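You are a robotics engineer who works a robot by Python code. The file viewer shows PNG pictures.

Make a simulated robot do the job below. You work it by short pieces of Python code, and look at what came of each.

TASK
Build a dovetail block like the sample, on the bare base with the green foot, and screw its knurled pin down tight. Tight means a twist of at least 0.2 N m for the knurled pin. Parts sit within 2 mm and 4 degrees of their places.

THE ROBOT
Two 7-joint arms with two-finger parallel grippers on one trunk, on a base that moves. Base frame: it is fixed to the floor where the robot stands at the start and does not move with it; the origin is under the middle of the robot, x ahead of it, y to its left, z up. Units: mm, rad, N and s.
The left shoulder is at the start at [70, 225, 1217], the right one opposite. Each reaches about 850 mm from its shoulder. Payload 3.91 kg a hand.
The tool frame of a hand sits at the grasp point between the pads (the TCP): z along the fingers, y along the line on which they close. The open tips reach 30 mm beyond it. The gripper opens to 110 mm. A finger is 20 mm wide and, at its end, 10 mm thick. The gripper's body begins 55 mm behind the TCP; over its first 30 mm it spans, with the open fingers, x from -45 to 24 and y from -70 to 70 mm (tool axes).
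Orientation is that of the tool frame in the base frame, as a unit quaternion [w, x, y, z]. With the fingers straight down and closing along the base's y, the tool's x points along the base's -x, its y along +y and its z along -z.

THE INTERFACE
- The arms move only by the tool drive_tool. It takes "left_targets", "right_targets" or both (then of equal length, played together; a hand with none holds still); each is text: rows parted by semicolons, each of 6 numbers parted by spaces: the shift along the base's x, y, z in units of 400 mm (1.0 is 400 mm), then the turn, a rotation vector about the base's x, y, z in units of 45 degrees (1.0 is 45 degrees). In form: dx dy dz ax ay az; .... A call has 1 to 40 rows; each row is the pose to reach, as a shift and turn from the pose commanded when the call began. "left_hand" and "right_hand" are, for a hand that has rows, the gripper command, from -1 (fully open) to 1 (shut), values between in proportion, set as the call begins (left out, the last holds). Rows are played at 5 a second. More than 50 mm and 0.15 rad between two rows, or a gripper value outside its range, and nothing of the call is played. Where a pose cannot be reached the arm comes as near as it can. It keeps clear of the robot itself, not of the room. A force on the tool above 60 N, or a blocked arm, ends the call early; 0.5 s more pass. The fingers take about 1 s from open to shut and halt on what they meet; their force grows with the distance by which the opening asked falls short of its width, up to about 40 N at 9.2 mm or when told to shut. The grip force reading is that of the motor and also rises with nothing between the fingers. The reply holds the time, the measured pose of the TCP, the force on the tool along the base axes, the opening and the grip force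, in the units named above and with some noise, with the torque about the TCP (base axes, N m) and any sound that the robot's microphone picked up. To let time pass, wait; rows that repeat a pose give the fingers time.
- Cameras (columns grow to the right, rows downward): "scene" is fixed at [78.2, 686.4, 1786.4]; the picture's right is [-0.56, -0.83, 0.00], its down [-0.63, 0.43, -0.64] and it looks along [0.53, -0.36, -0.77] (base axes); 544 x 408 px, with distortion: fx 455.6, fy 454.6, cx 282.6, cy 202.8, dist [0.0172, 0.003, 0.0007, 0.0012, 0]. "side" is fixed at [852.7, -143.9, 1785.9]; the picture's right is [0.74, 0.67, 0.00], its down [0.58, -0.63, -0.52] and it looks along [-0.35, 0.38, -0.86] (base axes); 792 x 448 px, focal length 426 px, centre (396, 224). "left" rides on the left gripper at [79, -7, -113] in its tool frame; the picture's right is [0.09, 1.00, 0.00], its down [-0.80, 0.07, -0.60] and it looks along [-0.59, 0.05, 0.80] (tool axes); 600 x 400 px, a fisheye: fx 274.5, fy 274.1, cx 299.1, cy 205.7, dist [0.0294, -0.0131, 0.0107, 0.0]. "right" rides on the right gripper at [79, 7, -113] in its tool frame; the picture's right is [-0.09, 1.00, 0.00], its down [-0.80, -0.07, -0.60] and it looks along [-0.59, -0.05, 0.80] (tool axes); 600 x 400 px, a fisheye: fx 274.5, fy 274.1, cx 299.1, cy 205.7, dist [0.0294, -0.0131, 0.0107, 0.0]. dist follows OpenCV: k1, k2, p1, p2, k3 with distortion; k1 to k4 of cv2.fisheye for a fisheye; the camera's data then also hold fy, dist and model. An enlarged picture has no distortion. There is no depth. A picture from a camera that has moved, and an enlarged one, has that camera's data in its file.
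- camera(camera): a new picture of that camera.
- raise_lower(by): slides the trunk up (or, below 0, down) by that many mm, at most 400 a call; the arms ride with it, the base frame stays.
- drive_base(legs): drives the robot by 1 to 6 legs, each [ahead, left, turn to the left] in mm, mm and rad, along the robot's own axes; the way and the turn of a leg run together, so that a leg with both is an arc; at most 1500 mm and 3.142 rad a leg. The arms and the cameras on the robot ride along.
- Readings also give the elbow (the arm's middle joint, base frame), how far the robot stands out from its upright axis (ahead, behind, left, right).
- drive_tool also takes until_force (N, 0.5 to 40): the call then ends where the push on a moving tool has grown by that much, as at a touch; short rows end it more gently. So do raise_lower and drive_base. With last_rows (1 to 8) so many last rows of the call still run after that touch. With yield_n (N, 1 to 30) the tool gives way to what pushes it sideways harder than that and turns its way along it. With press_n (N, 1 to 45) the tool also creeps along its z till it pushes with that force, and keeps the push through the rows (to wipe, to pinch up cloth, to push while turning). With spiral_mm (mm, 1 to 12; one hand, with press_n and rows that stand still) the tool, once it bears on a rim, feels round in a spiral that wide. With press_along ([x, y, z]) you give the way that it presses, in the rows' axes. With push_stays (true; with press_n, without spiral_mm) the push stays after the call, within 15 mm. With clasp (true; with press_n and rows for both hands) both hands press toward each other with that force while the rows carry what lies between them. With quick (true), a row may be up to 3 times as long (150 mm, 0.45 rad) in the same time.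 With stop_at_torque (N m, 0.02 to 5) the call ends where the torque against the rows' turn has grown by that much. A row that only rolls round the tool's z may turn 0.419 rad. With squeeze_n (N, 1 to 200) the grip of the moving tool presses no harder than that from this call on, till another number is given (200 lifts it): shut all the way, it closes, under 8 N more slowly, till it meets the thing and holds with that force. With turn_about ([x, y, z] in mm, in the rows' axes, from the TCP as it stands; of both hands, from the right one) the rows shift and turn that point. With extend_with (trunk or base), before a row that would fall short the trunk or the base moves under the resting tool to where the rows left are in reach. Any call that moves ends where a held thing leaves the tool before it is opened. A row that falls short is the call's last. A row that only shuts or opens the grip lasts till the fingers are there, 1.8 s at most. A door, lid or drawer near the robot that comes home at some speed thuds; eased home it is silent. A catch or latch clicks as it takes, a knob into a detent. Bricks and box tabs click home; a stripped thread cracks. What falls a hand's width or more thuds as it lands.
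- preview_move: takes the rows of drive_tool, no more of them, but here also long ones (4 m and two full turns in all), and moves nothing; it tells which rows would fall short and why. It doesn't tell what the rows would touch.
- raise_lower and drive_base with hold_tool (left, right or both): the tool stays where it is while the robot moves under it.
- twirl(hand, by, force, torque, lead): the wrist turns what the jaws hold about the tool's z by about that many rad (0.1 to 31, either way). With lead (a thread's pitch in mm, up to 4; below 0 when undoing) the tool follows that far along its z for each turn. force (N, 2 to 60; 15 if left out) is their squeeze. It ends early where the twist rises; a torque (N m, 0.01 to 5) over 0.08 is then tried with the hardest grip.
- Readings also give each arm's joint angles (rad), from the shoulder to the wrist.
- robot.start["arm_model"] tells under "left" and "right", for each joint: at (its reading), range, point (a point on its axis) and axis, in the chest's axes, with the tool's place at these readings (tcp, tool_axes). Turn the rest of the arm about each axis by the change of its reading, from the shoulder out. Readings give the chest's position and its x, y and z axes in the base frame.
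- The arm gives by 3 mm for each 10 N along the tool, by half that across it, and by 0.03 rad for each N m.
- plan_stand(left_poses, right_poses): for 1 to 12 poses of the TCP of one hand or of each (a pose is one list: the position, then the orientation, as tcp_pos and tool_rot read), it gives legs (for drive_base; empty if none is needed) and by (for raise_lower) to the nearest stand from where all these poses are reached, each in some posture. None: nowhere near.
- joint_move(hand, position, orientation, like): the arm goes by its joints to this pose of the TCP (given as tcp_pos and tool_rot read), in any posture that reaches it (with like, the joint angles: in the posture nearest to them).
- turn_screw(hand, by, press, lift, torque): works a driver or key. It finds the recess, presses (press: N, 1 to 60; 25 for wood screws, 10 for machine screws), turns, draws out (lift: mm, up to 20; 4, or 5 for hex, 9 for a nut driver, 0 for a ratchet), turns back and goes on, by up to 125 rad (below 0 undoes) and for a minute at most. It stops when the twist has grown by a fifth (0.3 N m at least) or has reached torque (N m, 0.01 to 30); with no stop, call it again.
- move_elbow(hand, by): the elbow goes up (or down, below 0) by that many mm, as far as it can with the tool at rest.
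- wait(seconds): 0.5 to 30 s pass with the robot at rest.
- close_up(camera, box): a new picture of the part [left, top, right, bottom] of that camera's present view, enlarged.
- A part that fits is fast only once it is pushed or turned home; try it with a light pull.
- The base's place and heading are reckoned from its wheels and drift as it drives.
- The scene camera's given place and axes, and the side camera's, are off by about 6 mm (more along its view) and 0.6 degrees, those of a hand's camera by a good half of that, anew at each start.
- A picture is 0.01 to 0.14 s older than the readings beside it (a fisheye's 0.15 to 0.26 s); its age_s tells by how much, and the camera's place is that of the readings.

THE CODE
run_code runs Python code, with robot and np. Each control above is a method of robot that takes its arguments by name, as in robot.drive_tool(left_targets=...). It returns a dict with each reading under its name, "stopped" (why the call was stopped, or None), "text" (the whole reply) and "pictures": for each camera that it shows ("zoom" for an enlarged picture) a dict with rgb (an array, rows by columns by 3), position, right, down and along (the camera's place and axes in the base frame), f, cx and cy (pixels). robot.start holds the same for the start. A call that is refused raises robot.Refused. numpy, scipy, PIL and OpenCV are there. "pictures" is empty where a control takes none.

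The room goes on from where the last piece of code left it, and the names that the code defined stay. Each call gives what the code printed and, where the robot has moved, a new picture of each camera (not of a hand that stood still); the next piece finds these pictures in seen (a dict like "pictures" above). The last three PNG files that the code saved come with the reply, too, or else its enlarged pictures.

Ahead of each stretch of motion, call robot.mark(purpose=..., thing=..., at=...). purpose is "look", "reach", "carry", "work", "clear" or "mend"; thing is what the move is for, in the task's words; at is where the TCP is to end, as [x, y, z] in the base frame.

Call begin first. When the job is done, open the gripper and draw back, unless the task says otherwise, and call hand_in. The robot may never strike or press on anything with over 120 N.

Request:
begin()

```text
The code runs in /workdir/runs/start0.
time_s: 0.0
left_tcp_pos: [378.4, 382.7, 1240.3]
left_tool_rot: [0.001, 0.0, 1.0, -0.001]
left_contact_force: [0.6, -0.4, -0.8]
left_torque: [0.02, 0.0, 0.01]
left_width: 110.0
left_grasp_force: 0.0
left_joint angles: [0.066, 2.559, 0.164, 1.815, -1.463, 1.005, 1.93]
left_elbow: [72.3, 390.0, 1472.2]
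right_tcp_pos: [371.6, -54.9, 1114.7]
right_tool_rot: [0.0, -0.001, 1.0, -0.001]
right_contact_force: [-0.8, -0.4, 0.4]
right_torque: [0.04, 0.0, 0.0]
right_width: 110.1
right_grasp_force: 0.1
right_joint angles: [2.602, 0.363, -2.093, 2.094, -0.988, 0.771, -3.004]
right_elbow: [228.3, -316.1, 1457.3]
trunk travel left (down, up): [-712.0, 228.0]
robot x, y, heading: [-2.1, -2.3, -0.001]
stands out: [426.0, 265.0, 463.0, 385.0]
chest position: [3.1, 0.5, 1217.2]
chest axes: [[1.0, 0.0, -0.0029], [0.0, 1.0, -0.0011], [0.0029, 0.0011, 1.0]]
at 0 s; pictures: scene, right, left, side
```

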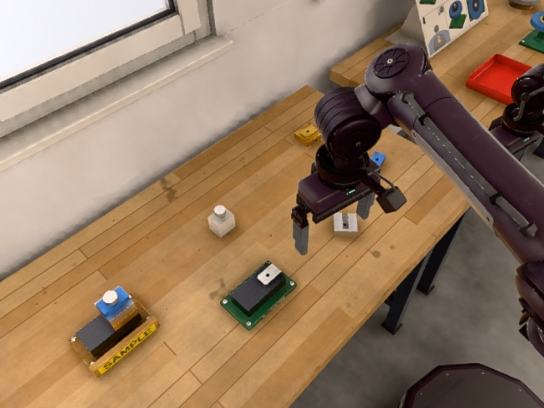

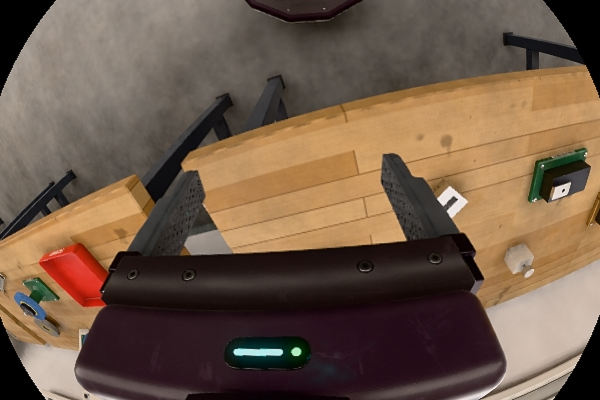

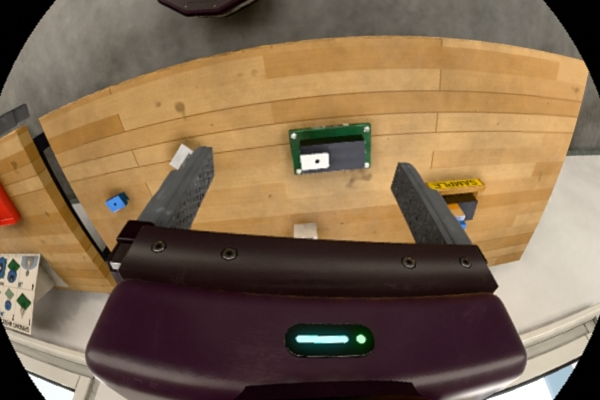

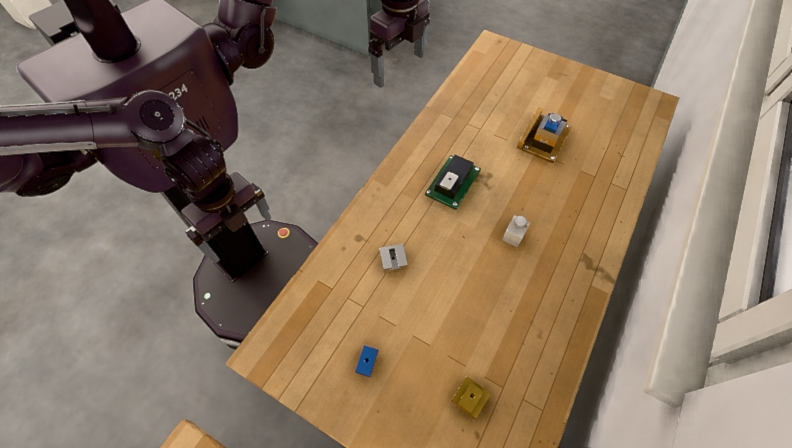

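```python
from PIL import Image
print(robot.start.keys())
for k,v in robot.start['pictures'].items():
    print(k,{a:(b if a!='rgb' else b.shape) for a,b in v.items()})
print(robot.start['arm_model'])
Z={}
def cu(cam,box,name):
    r=robot.close_up(camera=cam,box=box)
    p=r['pictures']['zoom']
    Z[name]=p
    Image.fromarray(p['rgb']).save(name+'.png')
    print(name,{a:(b if a!='rgb' else b.shape) for a,b in p.items()})
    return p
cu('scene',[60,275,170,385],'sc_sample')
cu('side',[505,95,585,175],'sd_sample')
cu('side',[412,142,492,222],'sd_base')
```

```text
dict_keys(['stopped', 'text', 'time_s', 'left_tcp_pos', 'left_tool_rot', 'left_contact_force', 'left_torque', 'left_width', 'left_grasp_force', 'left_joint angles', 'left_elbow', 'right_tcp_pos', 'right_tool_rot', 'right_contact_force', 'right_torque', 'right_width', 'right_grasp_force', 'right_joint angles', 'right_elbow', 'trunk travel left (down, up)', 'robot x, y, heading', 'stands out', 'chest position', 'chest axes', 'pictures', 'arm_model'])
scene {'position': array([  78.2,  686.4, 1786.4]), 'right': array([-0.5602, -0.8283,  0.    ]), 'down': array([-0.6349,  0.4294, -0.6422]), 'along': array([ 0.532 , -0.3598, -0.7665]), 'f': 455.6, 'cx': 282.6, 'cy': 202.8, 'fy': 454.6, 'dist': array([0.0172, 0.003 , 0.0007, 0.0012, 0.    ]), 'model': 'radial', 'age_s': 0.041, 'rgb': (408, 544, 3)}
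right {'position': array([ 293.5,  -45.7, 1228. ]), 'right': array([ 8.760e-02,  9.961e-01, -7.000e-04]), 'down': array([ 0.802 , -0.07  ,  0.5933]), 'along': array([ 0.5909, -0.0526, -0.805 ]), 'f': 274.5, 'cx': 299.1, 'cy': 205.7, 'fy': 274.1, 'dist': array([ 0.0294, -0.0131,  0.0107,  0.    ]), 'model': 'fisheye', 'age_s': 0.176, 'rgb': (400, 600, 3)}
left {'position': array([ 298. ,  377.1, 1353.1]), 'right': array([-0.088 ,  0.9961, -0.0039]), 'down': array([0.7994, 0.0729, 0.5963]), 'along': array([ 0.5942,  0.0493, -0.8028]), 'f': 274.5, 'cx': 299.1, 'cy': 205.7, 'fy': 274.1, 'dist': array([ 0.0294, -0.0131,  0.0107,  0.    ]), 'model': 'fisheye', 'age_s': 0.195, 'rgb': (400, 600, 3)}
side {'position': array([ 852.7, -143.9, 1785.9]), 'right': array([0.7384, 0.6743, 0.    ]), 'down': array([ 0.5775, -0.6324, -0.5163]), 'along': array([-0.3481,  0.3812, -0.8564]), 'f': 426.4, 'cx': 396.0, 'cy': 224.0, 'age_s': 0.028, 'rgb': (448, 792, 3)}
{'left': {'at': [0.0658, 2.55813, 0.16354, 1.81549, -1.46328, 1.00618, 1.93068], 'range': [[-1.15192, 2.96706], [-0.40143, 2.56563], [-2.56563, 2.56563], [0.03491, 2.51327], [-1.46608, 1.46608], [-2.00713, 2.00713], [-3.00197, 3.00197]], 'point': [[66.4, 153.7, 0.6], [66.4, 223.7, 0.6], [61.3, 273.2, 75.6], [68.8, 386.0, 253.7], [346.9, 320.4, 256.5], [369.5, 379.7, 216.6], [370.0, 379.7, 161.6]], 'axis': [[0.0, -1.0, -0.0011], [0.9976, -0.0001, 0.0686], [0.0573, -0.5501, -0.8332], [0.1997, 0.824, -0.5303], [-0.1814, -0.5007, -0.8464], [-0.9359, 0.3521, -0.0077], [-0.0083, -0.0002, 1.0]], 'slides': [False, False, False, False, False, False, False], 'tcp': [371.1, 379.7, 26.6], 'tool_axes': [[-1.0, 0.0, -0.0083], [0.0, 1.0, 0.0002], [0.0083, 0.0002, -1.0]]}, 'right': {'at': [2.60176, 0.36355, -2.09195, 2.09509, -0.98821, 0.77109, -3.00441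], 'range': [[-1.15192, 2.96706], [-0.40143, 2.56563], [-2.56563, 2.56563], [0.03491, 2.51327], [-1.46608, 1.46608], [-2.00713, 2.00713], [-3.00197, 3.00197]], 'point': [[66.4, -156.3, 0.2], [66.4, -226.3, 0.1], [109.4, -258.4, 72.4], [221.5, -317.0, 241.2], [311.9, -64.3, 143.4], [364.0, -57.1, 89.9], [364.2, -57.0, 34.9]], 'axis': [[0.0, -1.0, -0.0011], [0.8593, 0.0006, -0.5114], [0.478, -0.3564, 0.8028], [-0.6547, 0.4647, 0.5962], [0.7069, 0.0973, 0.7005], [-0.1368, 0.9906, 0.0004], [0.0049, 0.0011, -1.0]], 'slides': [False, False, False, False, False, False, False], 'tcp': [364.9, -56.8, -100.1], 'tool_axes': [[-1.0, 0.0, -0.0049], [0.0, 1.0, 0.0011], [0.0049, 0.0011, -1.0]]}}
sc_sample {'position': array([  78.2,  686.4, 1786.4]), 'right': array([-0.5602, -0.8283,  0.    ]), 'down': array([-0.6349,  0.4294, -0.6422]), 'along': array([ 0.532 , -0.3598, -0.7665]), 'f': 1699.4, 'cx': 895.2, 'cy': -268.8, 'age_s': 0.041, 'rgb': (410, 544, 3)}
sd_sample {'position': array([ 852.7, -143.9, 1785.9]), 'right': array([0.7384, 0.6743, 0.    ]), 'down': array([ 0.5775, -0.6324, -0.5163]), 'along': array([-0.3481,  0.3812, -0.8564]), 'f': 2388.0, 'cx': -438.4, 'cy': 722.4, 'age_s': 0.028, 'rgb': (448, 792, 3)}
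sd_base {'position': array([ 852.7, -143.9, 1785.9]), 'right': array([0.7384, 0.6743, 0.    ]), 'down': array([ 0.5775, -0.6324, -0.5163]), 'along': array([-0.3481,  0.3812, -0.8564]), 'f': 2388.0, 'cx': 82.4, 'cy': 459.2, 'age_s': 0.028, 'rgb': (448, 792, 3)}
at 0 s; pictures: sc_sample.png, sd_sample.png, sd_base.png
```

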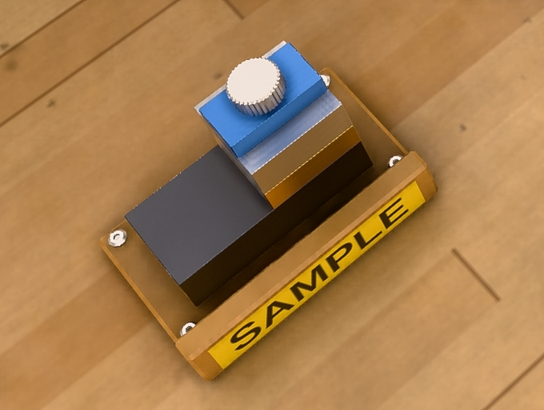

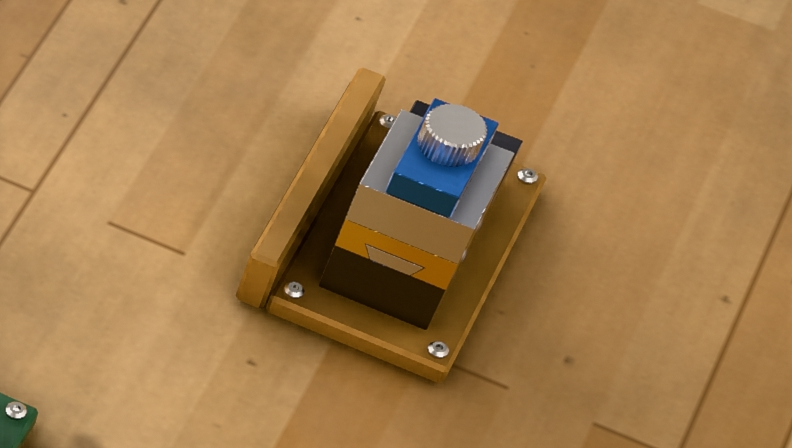

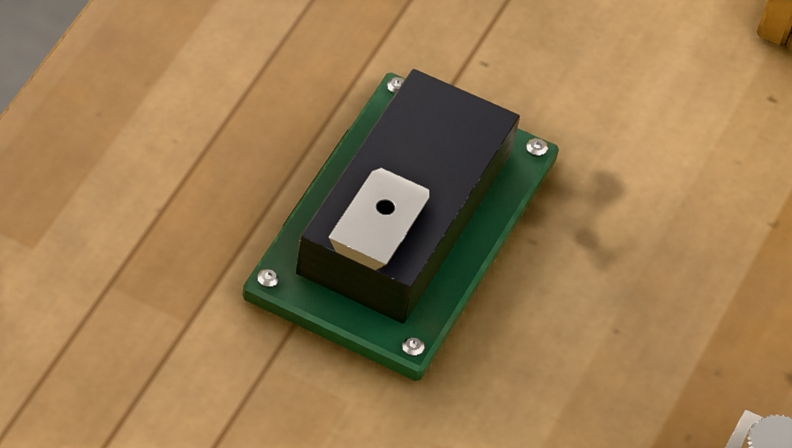

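```python
cu('side',[357,221,431,295],'sd_grey')
cu('side',[435,360,509,434],'sd_brass')
cu('side',[330,324,404,398],'sd_blue')
```

```text
sd_grey {'position': array([ 852.7, -143.9, 1785.9]), 'right': array([0.7384, 0.6743, 0.    ]), 'down': array([ 0.5775, -0.6324, -0.5163]), 'along': array([-0.3481,  0.3812, -0.8564]), 'f': 2581.6, 'cx': 408.1, 'cy': 18.2, 'age_s': 0.028, 'rgb': (448, 792, 3)}
sd_brass {'position': array([ 852.7, -143.9, 1785.9]), 'right': array([0.7384, 0.6743, 0.    ]), 'down': array([ 0.5775, -0.6324, -0.5163]), 'along': array([-0.3481,  0.3812, -0.8564]), 'f': 2581.6, 'cx': -64.1, 'cy': -823.4, 'age_s': 0.028, 'rgb': (448, 792, 3)}
sd_blue {'position': array([ 852.7, -143.9, 1785.9]), 'right': array([0.7384, 0.6743, 0.    ]), 'down': array([ 0.5775, -0.6324, -0.5163]), 'along': array([-0.3481,  0.3812, -0.8564]), 'f': 2581.6, 'cx': 571.6, 'cy': -605.4, 'age_s': 0.028, 'rgb': (448, 792, 3)}
at 0 s; pictures: sd_grey.png, sd_brass.png, sd_blue.png
```

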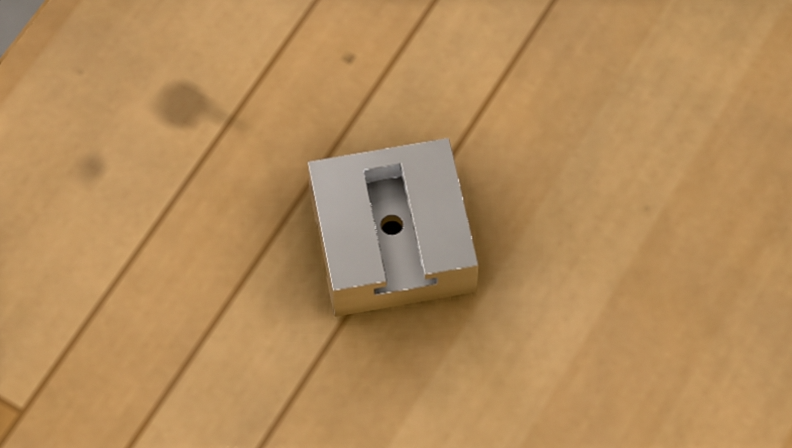

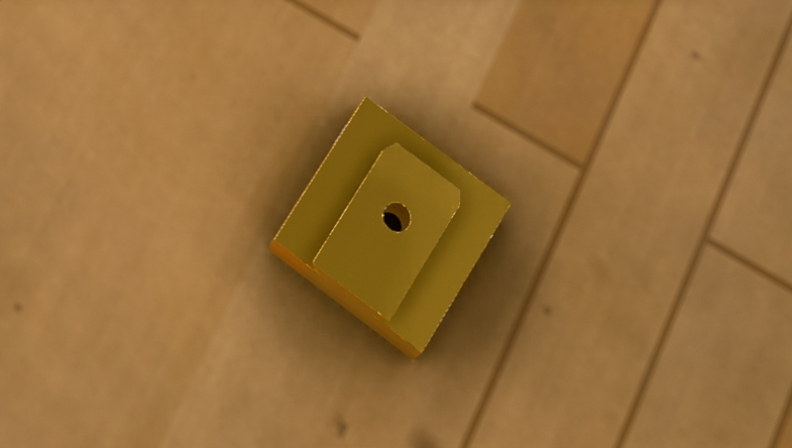

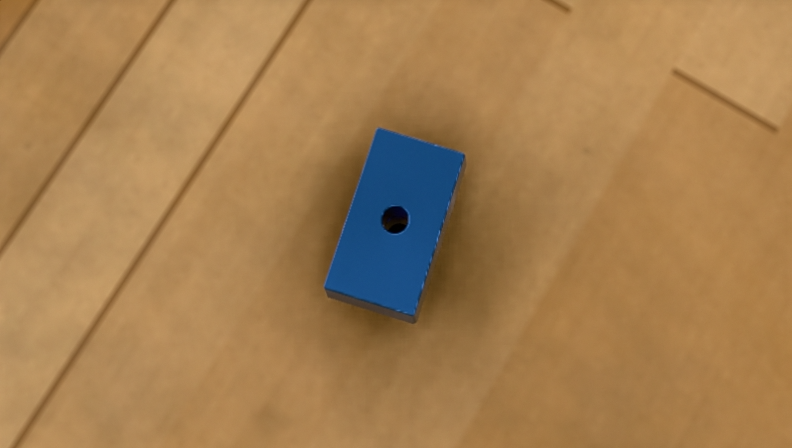

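```python
cu('side',[480,193,554,267],'sd_pin')
cu('scene',[177,187,267,255],'sc_pin')
cu('scene',[208,255,308,335],'sc_base')
```

```text
sd_pin {'position': array([ 852.7, -143.9, 1785.9]), 'right': array([0.7384, 0.6743, 0.    ]), 'down': array([ 0.5775, -0.6324, -0.5163]), 'along': array([-0.3481,  0.3812, -0.8564]), 'f': 2581.6, 'cx': -336.5, 'cy': 187.7, 'age_s': 0.028, 'rgb': (448, 792, 3)}
sc_pin {'position': array([  78.2,  686.4, 1786.4]), 'right': array([-0.5602, -0.8283,  0.    ]), 'down': array([-0.6349,  0.4294, -0.6422]), 'along': array([ 0.532 , -0.3598, -0.7665]), 'f': 2739.4, 'cx': 636.1, 'cy': 95.2, 'age_s': 0.041, 'rgb': (410, 544, 3)}
sc_base {'position': array([  78.2,  686.4, 1786.4]), 'right': array([-0.5602, -0.8283,  0.    ]), 'down': array([-0.6349,  0.4294, -0.6422]), 'along': array([ 0.532 , -0.3598, -0.7665]), 'f': 2333.8, 'cx': 398.1, 'cy': -267.9, 'age_s': 0.041, 'rgb': (410, 544, 3)}
at 0 s; pictures: sd_pin.png, sc_pin.png, sc_base.png
```

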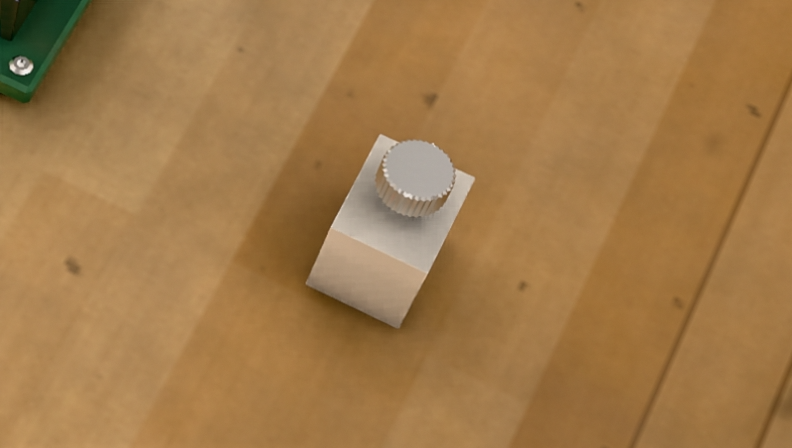

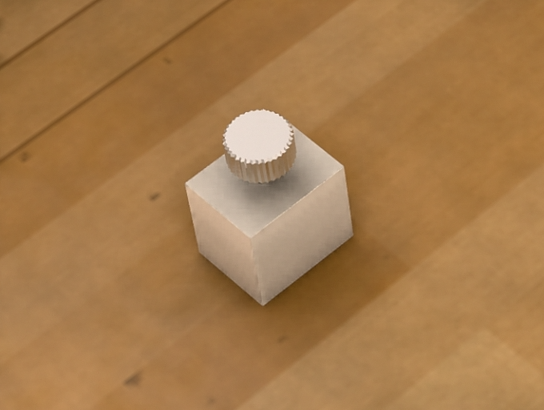

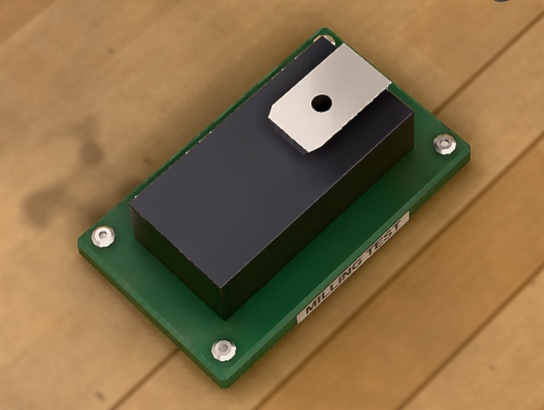

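```python
cu('scene',[300,190,390,258],'sc_grey')
cu('scene',[265,100,355,168],'sc_brass')
cu('scene',[335,125,425,193],'sc_blue')
```

```text
sc_grey {'position': array([  78.2,  686.4, 1786.4]), 'right': array([-0.5602, -0.8283,  0.    ]), 'down': array([-0.6349,  0.4294, -0.6422]), 'along': array([ 0.532 , -0.3598, -0.7665]), 'f': 2739.4, 'cx': -102.6, 'cy': 77.1, 'age_s': 0.041, 'rgb': (410, 544, 3)}
sc_brass {'position': array([  78.2,  686.4, 1786.4]), 'right': array([-0.5602, -0.8283,  0.    ]), 'down': array([-0.6349,  0.4294, -0.6422]), 'along': array([ 0.532 , -0.3598, -0.7665]), 'f': 2739.4, 'cx': 107.4, 'cy': 619.1, 'age_s': 0.041, 'rgb': (410, 544, 3)}
sc_blue {'position': array([  78.2,  686.4, 1786.4]), 'right': array([-0.5602, -0.8283,  0.    ]), 'down': array([-0.6349,  0.4294, -0.6422]), 'along': array([ 0.532 , -0.3598, -0.7665]), 'f': 2739.4, 'cx': -312.4, 'cy': 468.6, 'age_s': 0.041, 'rgb': (410, 544, 3)}
at 0 s; pictures: sc_grey.png, sc_brass.png, sc_blue.png
```

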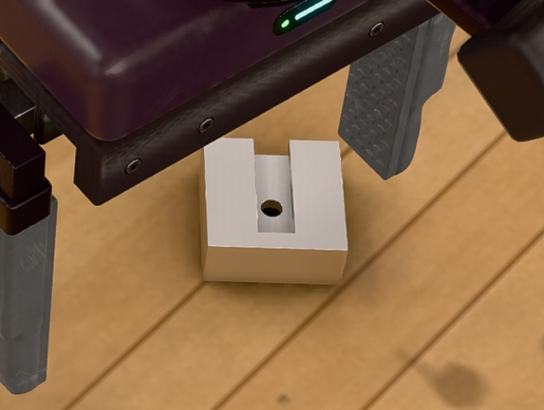

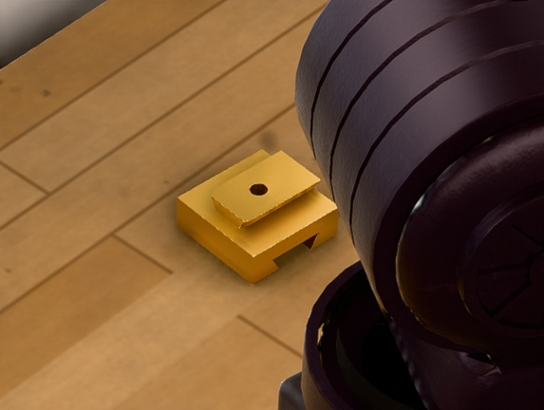

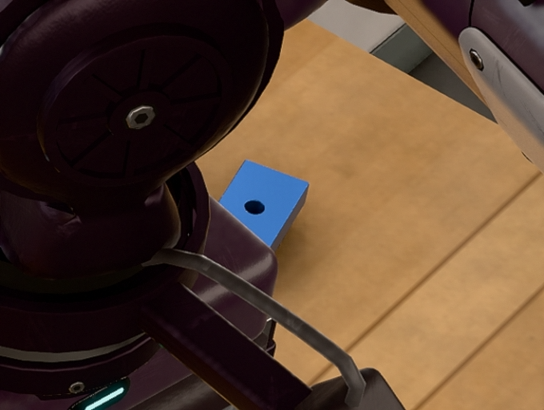

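```python
cu('left',[280,115,380,182],'l_base')
cu('left',[405,170,505,237],'l_sample')
cu('right',[500,140,600,207],'r_base')
```

```text
l_base {'position': array([ 298. ,  377.1, 1353.1]), 'right': array([-0.088 ,  0.9961, -0.0039]), 'down': array([0.7994, 0.0729, 0.5963]), 'along': array([ 0.5942,  0.0493, -0.8028]), 'f': 1555.1, 'cx': 111.7, 'cy': 641.2, 'age_s': 0.195, 'rgb': (600, 600, 3)}
l_sample {'position': array([ 298. ,  377.1, 1353.1]), 'right': array([-0.088 ,  0.9961, -0.0039]), 'down': array([0.7994, 0.0729, 0.5963]), 'along': array([ 0.5942,  0.0493, -0.8028]), 'f': 1166.0, 'cx': -471.4, 'cy': 311.3, 'age_s': 0.195, 'rgb': (600, 600, 3)}
r_base {'position': array([ 293.5,  -45.7, 1228. ]), 'right': array([ 8.760e-02,  9.961e-01, -7.000e-04]), 'down': array([ 0.802 , -0.07  ,  0.5933]), 'along': array([ 0.5909, -0.0526, -0.805 ]), 'f': 618.5, 'cx': -545.2, 'cy': 422.5, 'age_s': 0.176, 'rgb': (600, 600, 3)}
at 0 s; pictures: l_base.png, l_sample.png, r_base.png
```

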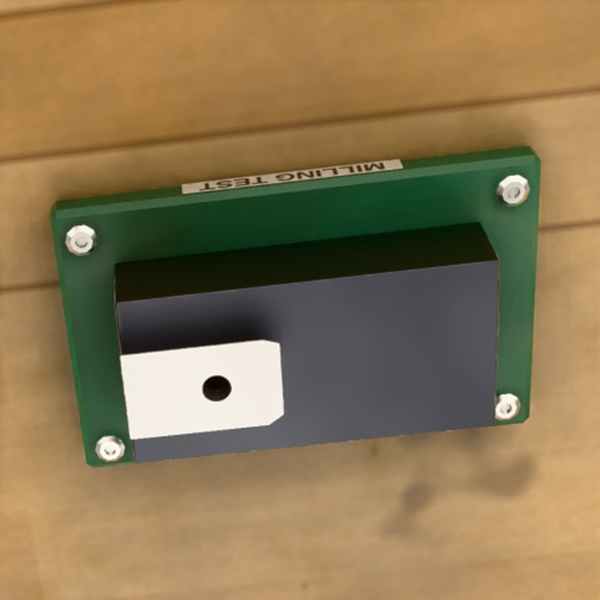

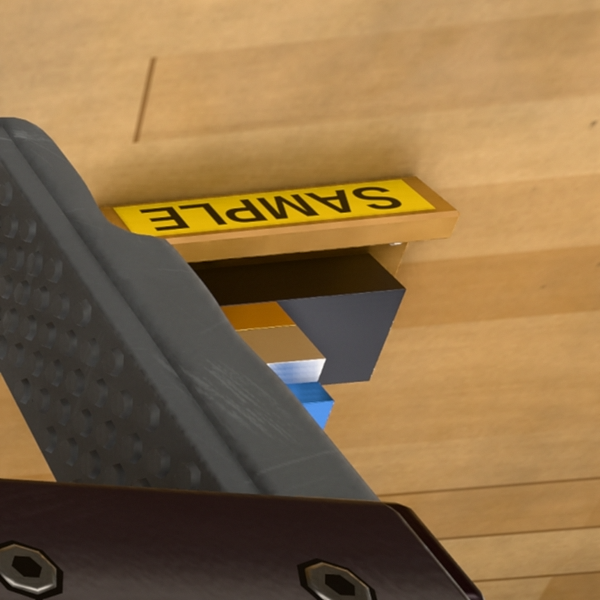

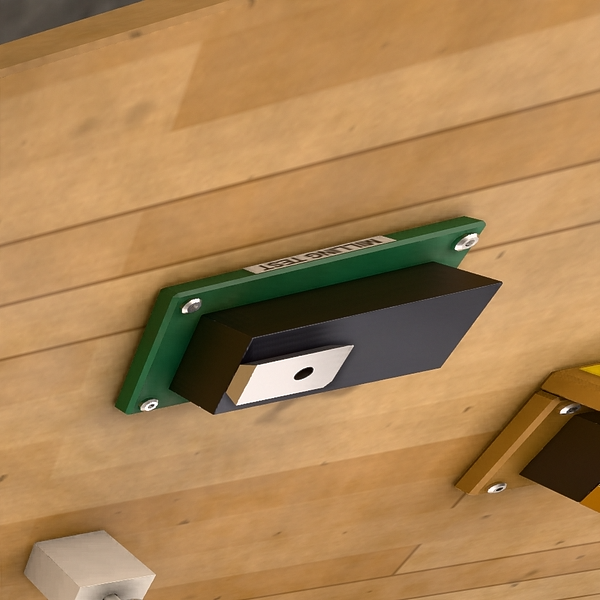

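```python
import cv2
from scipy.spatial.transform import Rotation as Rot
np.set_printoptions(precision=2,suppress=True,linewidth=150)
def ray(p,u,v):
    K=np.array([[p['f'],0,p['cx']],[0,p.get('fy',p['f']),p['cy']],[0,0,1.]])
    m=p.get('model')
    pt=np.array([[[u,v]]],float)
    if m=='fisheye': x,y=cv2.fisheye.undistortPoints(pt,K,np.array(p['dist'],float))[0,0]
    elif m=='radial': x,y=cv2.undistortPoints(pt,K,np.array(p['dist'],float))[0,0]
    else: x,y=(u-p['cx'])/p['f'],(v-p['cy'])/p['f']
    d=x*p['right']+y*p['down']+p['along']
    return np.array(p['position'],float),d/np.linalg.norm(d)
def onz(p,u,v,z):
    o,d=ray(p,u,v); return o+d*(z-o[2])/d[2]
def tri(obs):
    A=np.zeros((3,3));b=np.zeros(3);R=[]
    for p,u,v in obs:
        if isinstance(p,str): p=Z[p]
        o,d=ray(p,u,v);M=np.eye(3)-np.outer(d,d);A+=M;b+=M@o;R.append((o,M))
    X=np.linalg.solve(A,b)
    return X,np.array([np.linalg.norm(M@(X-o)) for o,M in R])
print('hole',tri([('sd_base',385.5,207),('sc_base',321.5,103),('l_base',217,388),('r_base',304,373.5)]))
print('black ++',tri([('sd_base',519,115),('sc_base',129,204),('l_base',495,426),('r_base',441,368)]))
print('black -+',tri([('sd_base',414,69),('sc_base',221,287),('l_base',499,260),('r_base',503,282)]))
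print('black --',tri([('sd_base',301,235),('sc_base',414,111),('l_base',117,302),('r_base',252,337)]))
print('black +-',tri([('sd_base',411,287),('sc_base',320,35),('l_base',135,461),('r_base',215,414)]))
print('screw --',tri([('sd_base',267.5,277),('sc_base',444,144),('l_base',81,240),('r_base',192,306)]))
print('screw ++',tri([('sd_base',537,146),('sc_base',103,236),('l_base',508,407)]))
print('grey hole',tri([('sd_grey',392,224),('sc_grey',271,208)]))
print('brass hole',tri([('sd_brass',397,217),('sc_brass',258,189)]))
print('blue hole',tri([('sd_blue',395.5,219.5),('sc_blue',254.5,207)]))
print('pin top',tri([('sd_pin',418,169),('sc_pin',258.5,135)]))
print('sample pin top',tri([('sd_sample',455,126),('sc_sample',253,80)]))
def big(name,box,s,out):
    im=Image.fromarray(Z[name]['rgb']).crop(box); im=im.resize((im.width*s,im.height*s),Image.BICUBIC); im.save(out)
big('sd_sample',(300,80,560,340),4,'a.png')
big('sc_sample',(160,20,400,260),4,'b.png')
big('sc_brass',(160,120,360,300),5,'c.png')
```

```text
hole (array([519.03, 425.11, 927.5 ]), array([3.82, 3.26, 4.34, 5.18]))
black ++ (array([528.07, 514.73, 919.19]), array([3.6 , 2.78, 4.12, 5.23]))
black -+ (array([474.31, 503.18, 918.91]), array([3.24, 3.3 , 4.49, 4.86]))
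black -- (array([497.62, 392.36, 919.04]), array([4.06, 3.61, 4.46, 5.33]))
black +- (array([551.79, 403.9 , 919.2 ]), array([3.85, 3.92, 4.35, 4.81]))
screw -- (array([490.3 , 380.85, 891.62]), array([4.16, 3.47, 4.25, 5.46]))
screw ++ (array([532.9 , 526.66, 894.81]), array([0.99, 3.62, 3.12]))
grey hole (array([550.76, 180.75, 897.64]), array([2.13, 2.13]))
brass hole (array([868.27,  61.44, 908.53]), array([2.71, 2.71]))
blue hole (array([670.46, -27.98, 908.04]), array([2.21, 2.21]))
pin top (array([720.82, 427.82, 952.56]), array([2.37, 2.37]))
sample pin top (array([618.15, 721.58, 992.58]), array([2.17, 2.17]))
at 0 s; pictures: a.png, b.png, c.png
```

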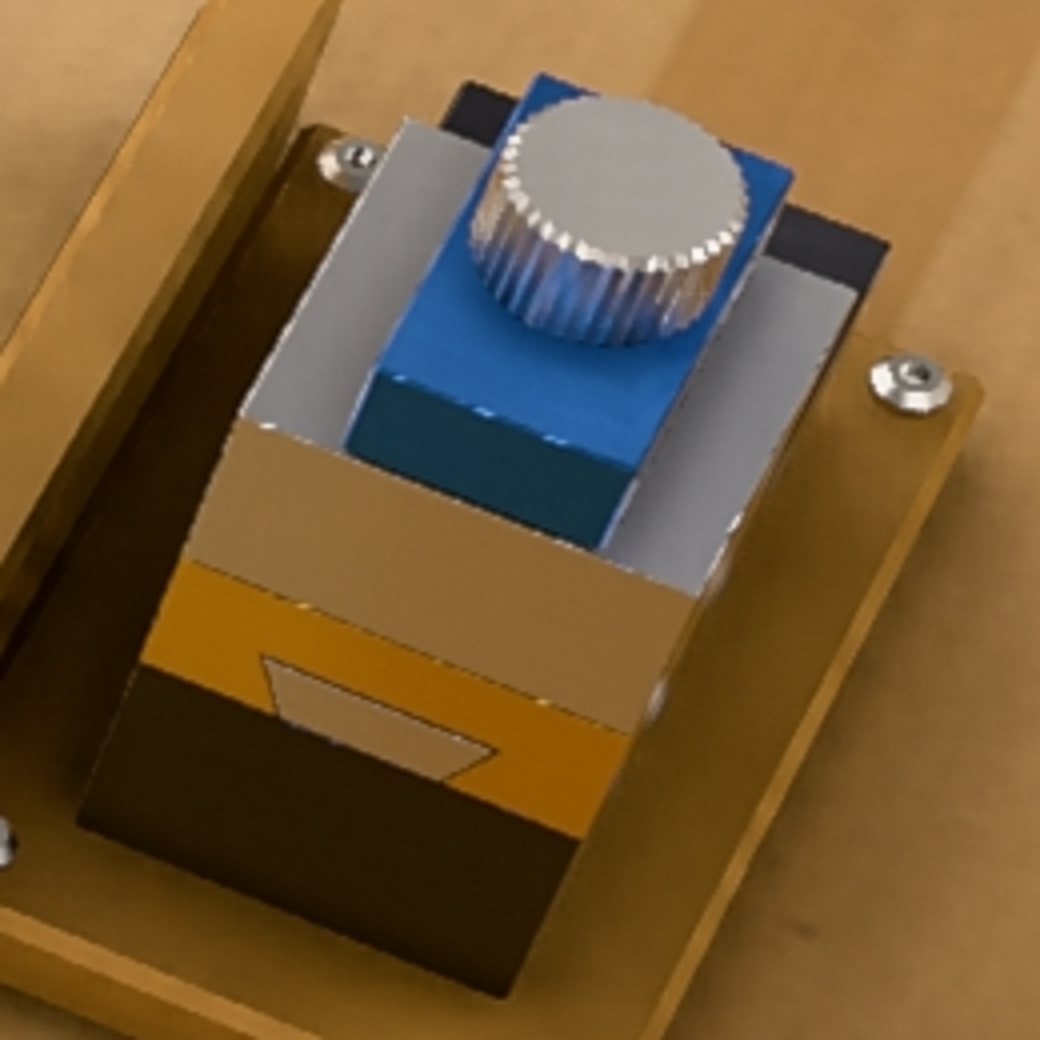

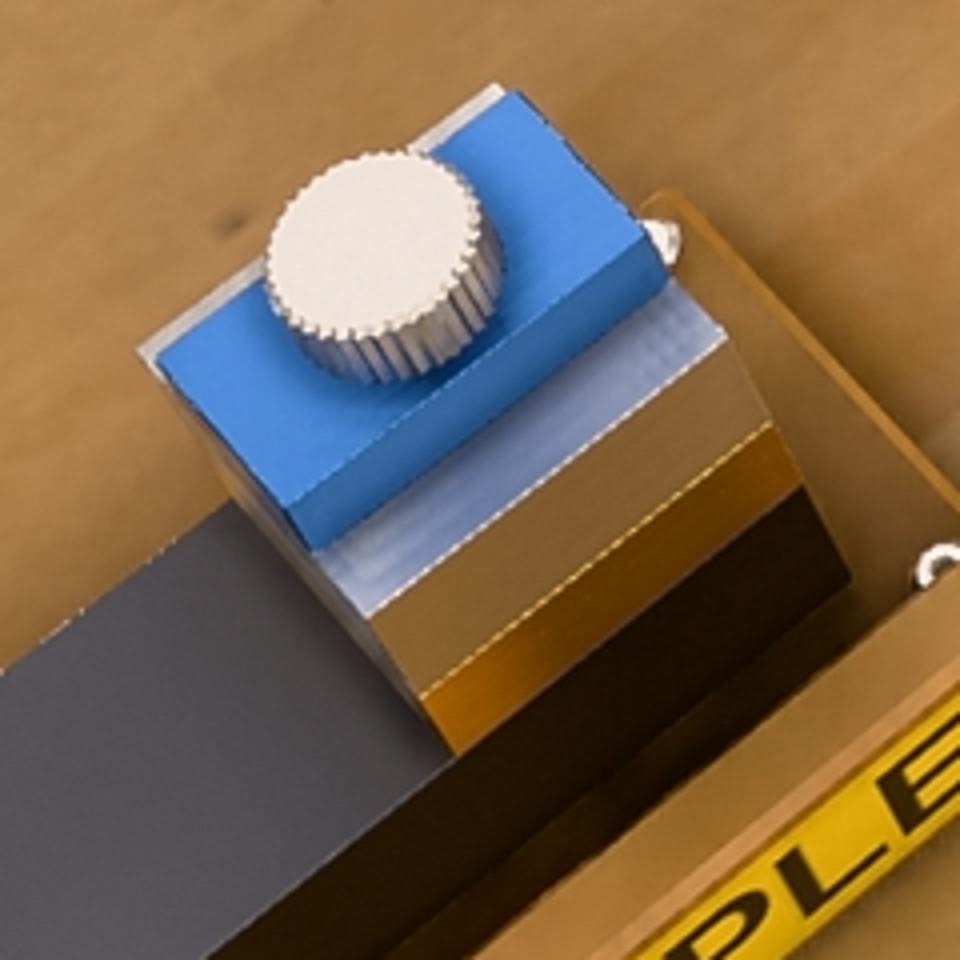

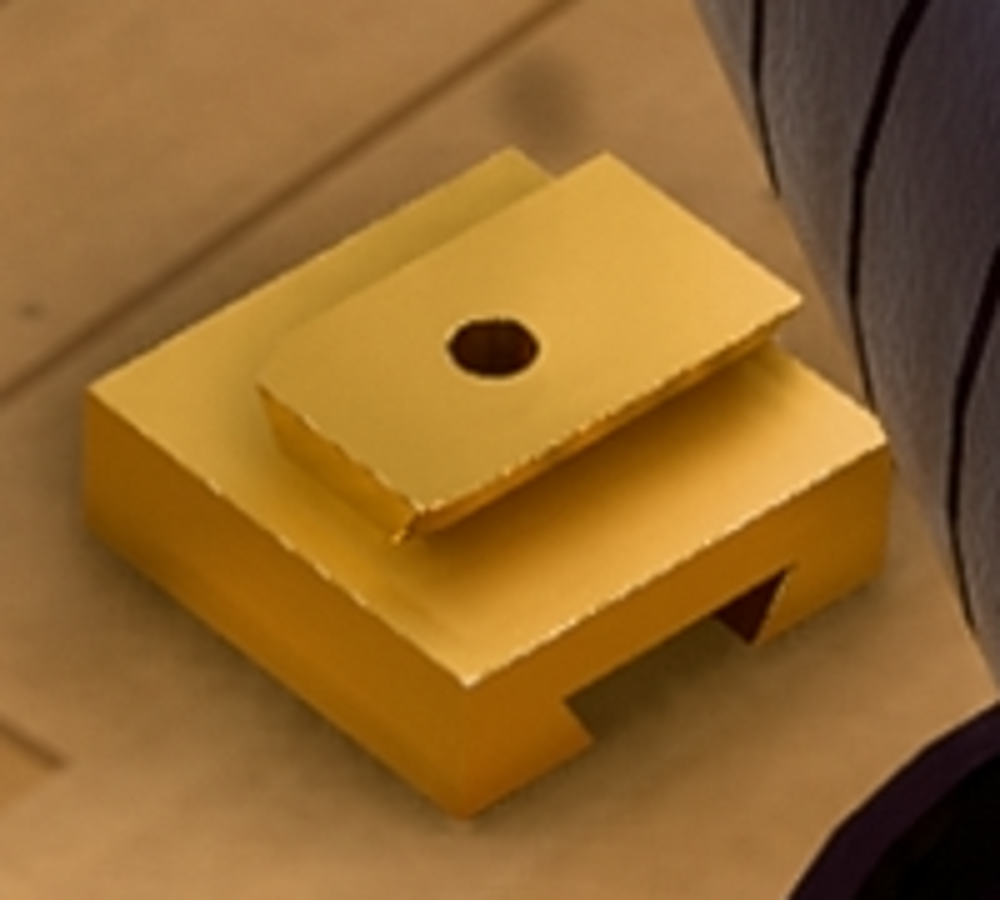

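```python
cu('right',[410,170,490,235],'r_grey')
cu('left',[90,180,145,222],'l_blue')
cu('left',[150,130,215,185],'l_grey')
```

```text
r_grey {'position': array([ 293.5,  -45.7, 1228. ]), 'right': array([ 0.09,  1.  , -0.  ]), 'down': array([ 0.8 , -0.07,  0.59]), 'along': array([ 0.59, -0.05, -0.81]), 'f': 1498.1, 'cx': -637.2, 'cy': 321.1, 'age_s': 0.176, 'rgb': (600, 600, 3)}
l_blue {'position': array([ 298. ,  377.1, 1353.1]), 'right': array([-0.09,  1.  , -0.  ]), 'down': array([0.8 , 0.07, 0.6 ]), 'along': array([ 0.59,  0.05, -0.8 ]), 'f': 1911.5, 'cx': 1790.2, 'cy': 340.5, 'age_s': 0.195, 'rgb': (600, 600, 3)}
l_grey {'position': array([ 298. ,  377.1, 1353.1]), 'right': array([-0.09,  1.  , -0.  ]), 'down': array([0.8 , 0.07, 0.6 ]), 'along': array([ 0.59,  0.05, -0.8 ]), 'f': 2011.3, 'cx': 1235.8, 'cy': 692.4, 'age_s': 0.195, 'rgb': (600, 600, 3)}
at 0 s; pictures: r_grey.png, l_blue.png, l_grey.png
```

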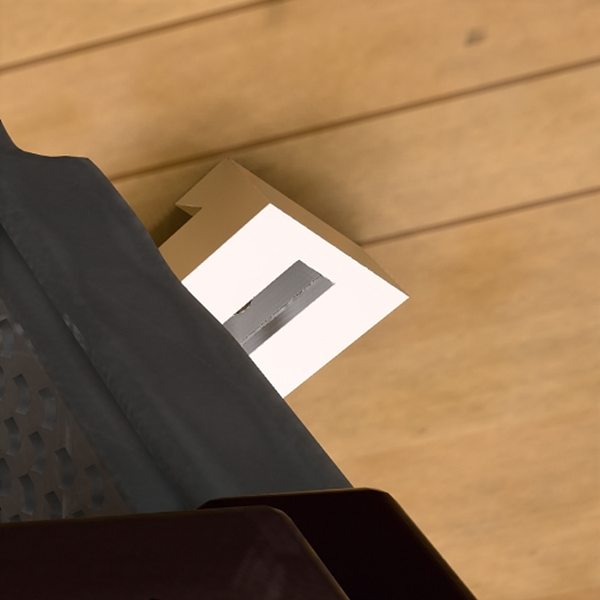

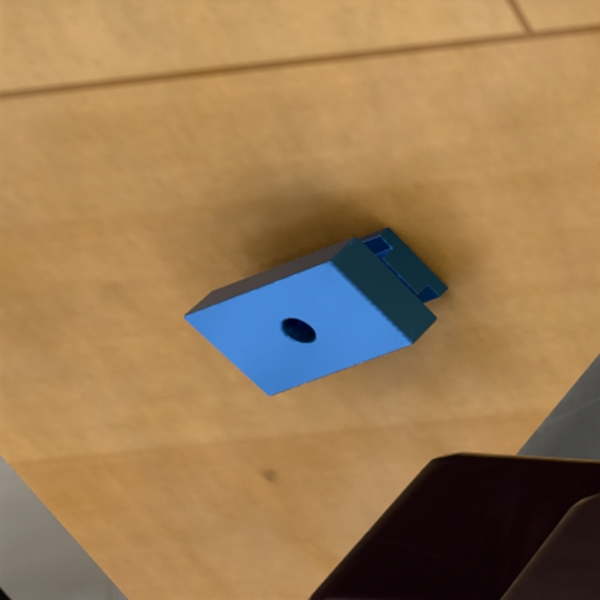

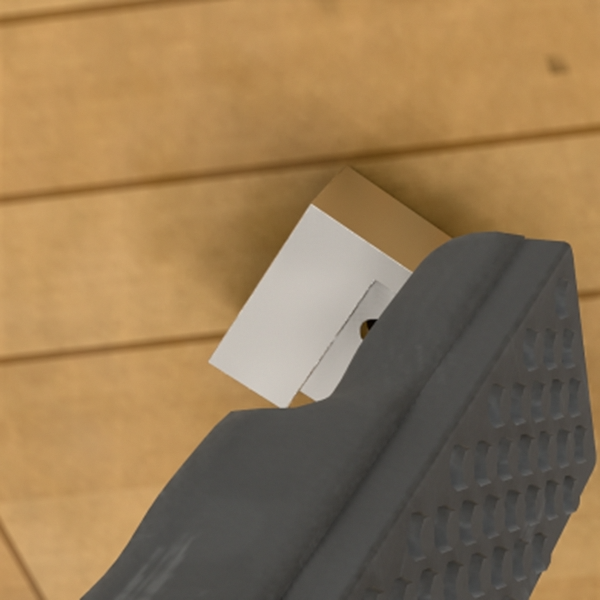

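```python
cu('scene',[75,280,165,348],'sc_sample2')
def show(n,obs):
    X,e=tri(obs); print(n,X,e); return X
print('brass')
a=show('a',[('sd_brass',511,205),('sc_brass',177,197.5)])
b=show('b',[('sd_brass',365.5,96),('sc_brass',254,257)])
c=show('c',[('sd_brass',273,239),('sc_brass',338,207.5)])
d=show('d',[('sd_brass',421,352),('sc_brass',262,149.5)])
print([np.linalg.norm(p-q) for p,q in [(a,b),(b,c),(c,d),(d,a)]], np.degrees(np.arctan2(*(a-b+d-c)[1::-1])))
t1=show('t1',[('sd_brass',313,263),('sc_brass',320.5,179.5)])
t2=show('t2',[('sd_brass',388,320),('sc_brass',281,150)])
print(np.linalg.norm(t1-t2))
show('bot',[('sd_brass',269,248),('sc_brass',337,235)])
print('grey')
a=show('a',[('sd_grey',308.5,161.5),('sc_grey',348,249.5)])
b=show('b',[('sd_grey',448,138.5),('sc_grey',208,247)])
c=show('c',[('sd_grey',477,265),('sc_grey',204,138.5)])
d=show('d',[('sd_grey',332.5,290),('sc_grey',339,141)])
print([np.linalg.norm(p-q) for p,q in [(a,b),(b,c),(c,d),(d,a)]], np.degrees(np.arctan2(*(a-b+d-c)[1::-1])))
for uv in [(363.5,168),(401,162.5),(425,274),(385,281)]: print(onz(Z['sd_grey'],*uv,a[2]))
print('blue')
P=[onz(Z['sd_blue'],*uv,908) for uv in [(377.5,127.5),(465,153.5),(415.5,316),(324.5,288.5)]]
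print(P,[np.linalg.norm(P[i]-P[i-1]) for i in range(4)],np.degrees(np.arctan2(*(P[0]-P[3]+P[1]-P[2])[1::-1])))
S0=robot.start['pictures']
print('table',[onz(S0['side'],*uv,883) for uv in [(228,361),(485,30),(679,97)]])
print('tongue',[onz(Z['l_base'],*uv,927.5) for uv in [(121,355),(264,340),(279,344),(284,416),(269,425),(131,439),(217,388)]])
```

```text
sc_sample2 {'position': array([  78.2,  686.4, 1786.4]), 'right': array([-0.56, -0.83,  0.  ]), 'down': array([-0.63,  0.43, -0.64]), 'along': array([ 0.53, -0.36, -0.77]), 'f': 2742.8, 'cx': 1248.5, 'cy': -463.9, 'age_s': 0.041, 'rgb': (410, 544, 3)}
brass
a [893.38  91.29 899.49] [2.66 2.66]
b [837.74  86.05 900.5 ] [2.35 2.35]
c [843.17  31.31 900.3 ] [2.9 2.9]
d [898.23  36.6  900.2 ] [2.82 2.82]
[np.float64(55.89851534510423), np.float64(55.01046925378644), np.float64(55.31058650797972), np.float64(54.90865868035331)] 5.440550004230181
t1 [856.9   32.47 908.7 ] [2.66 2.66]
t2 [884.71  35.35 908.78] [2.91 2.91]
27.959994814420973
bot [843.23  31.24 882.73] [2.25 2.25]
grey
a [512.26 174.69 908.11] [1.7 1.7]
b [544.83 219.12 906.74] [2.02 2.02]
c [589.11 186.26 906.99] [2.09 2.09]
d [556.49 141.73 908.07] [2.09 2.09]
[np.float64(55.10635698888378), np.float64(55.14396539715048), np.float64(55.21169826454827), np.float64(55.16356833471618)] -126.23664317022524
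[528.52 185.74 908.11]
[537.53 197.19 908.11]
[576.04 168.46 908.11]
[566.93 156.23 908.11]
blue
[array([642.92, -11.76, 908.  ]), array([670.86,   1.92, 908.  ]), array([695.26, -47.13, 908.  ]), array([667.13, -61.06, 908.  ])] [np.float64(54.922760975799434), np.float64(31.106263688688827), np.float64(54.775809189704574), np.float64(31.38789830257491)] 116.30514539943697
table [array([ 452.18, -221.32,  883.  ]), array([ 189.18, 1032.37,  883.  ]), array([ 814.11, 1163.1 ,  883.  ])]
tongue [array([506.26, 396.61, 927.5 ]), array([497.56, 438.59, 927.5 ]), array([498.44, 443.24, 927.5 ]), array([522.23, 448.44, 927.5 ]), array([525.74, 444.31, 927.5 ]), array([534.48, 402.33, 927.5 ]), array([514.59, 426.69, 927.5 ])]
at 0 s; pictures: sc_sample2.png
```

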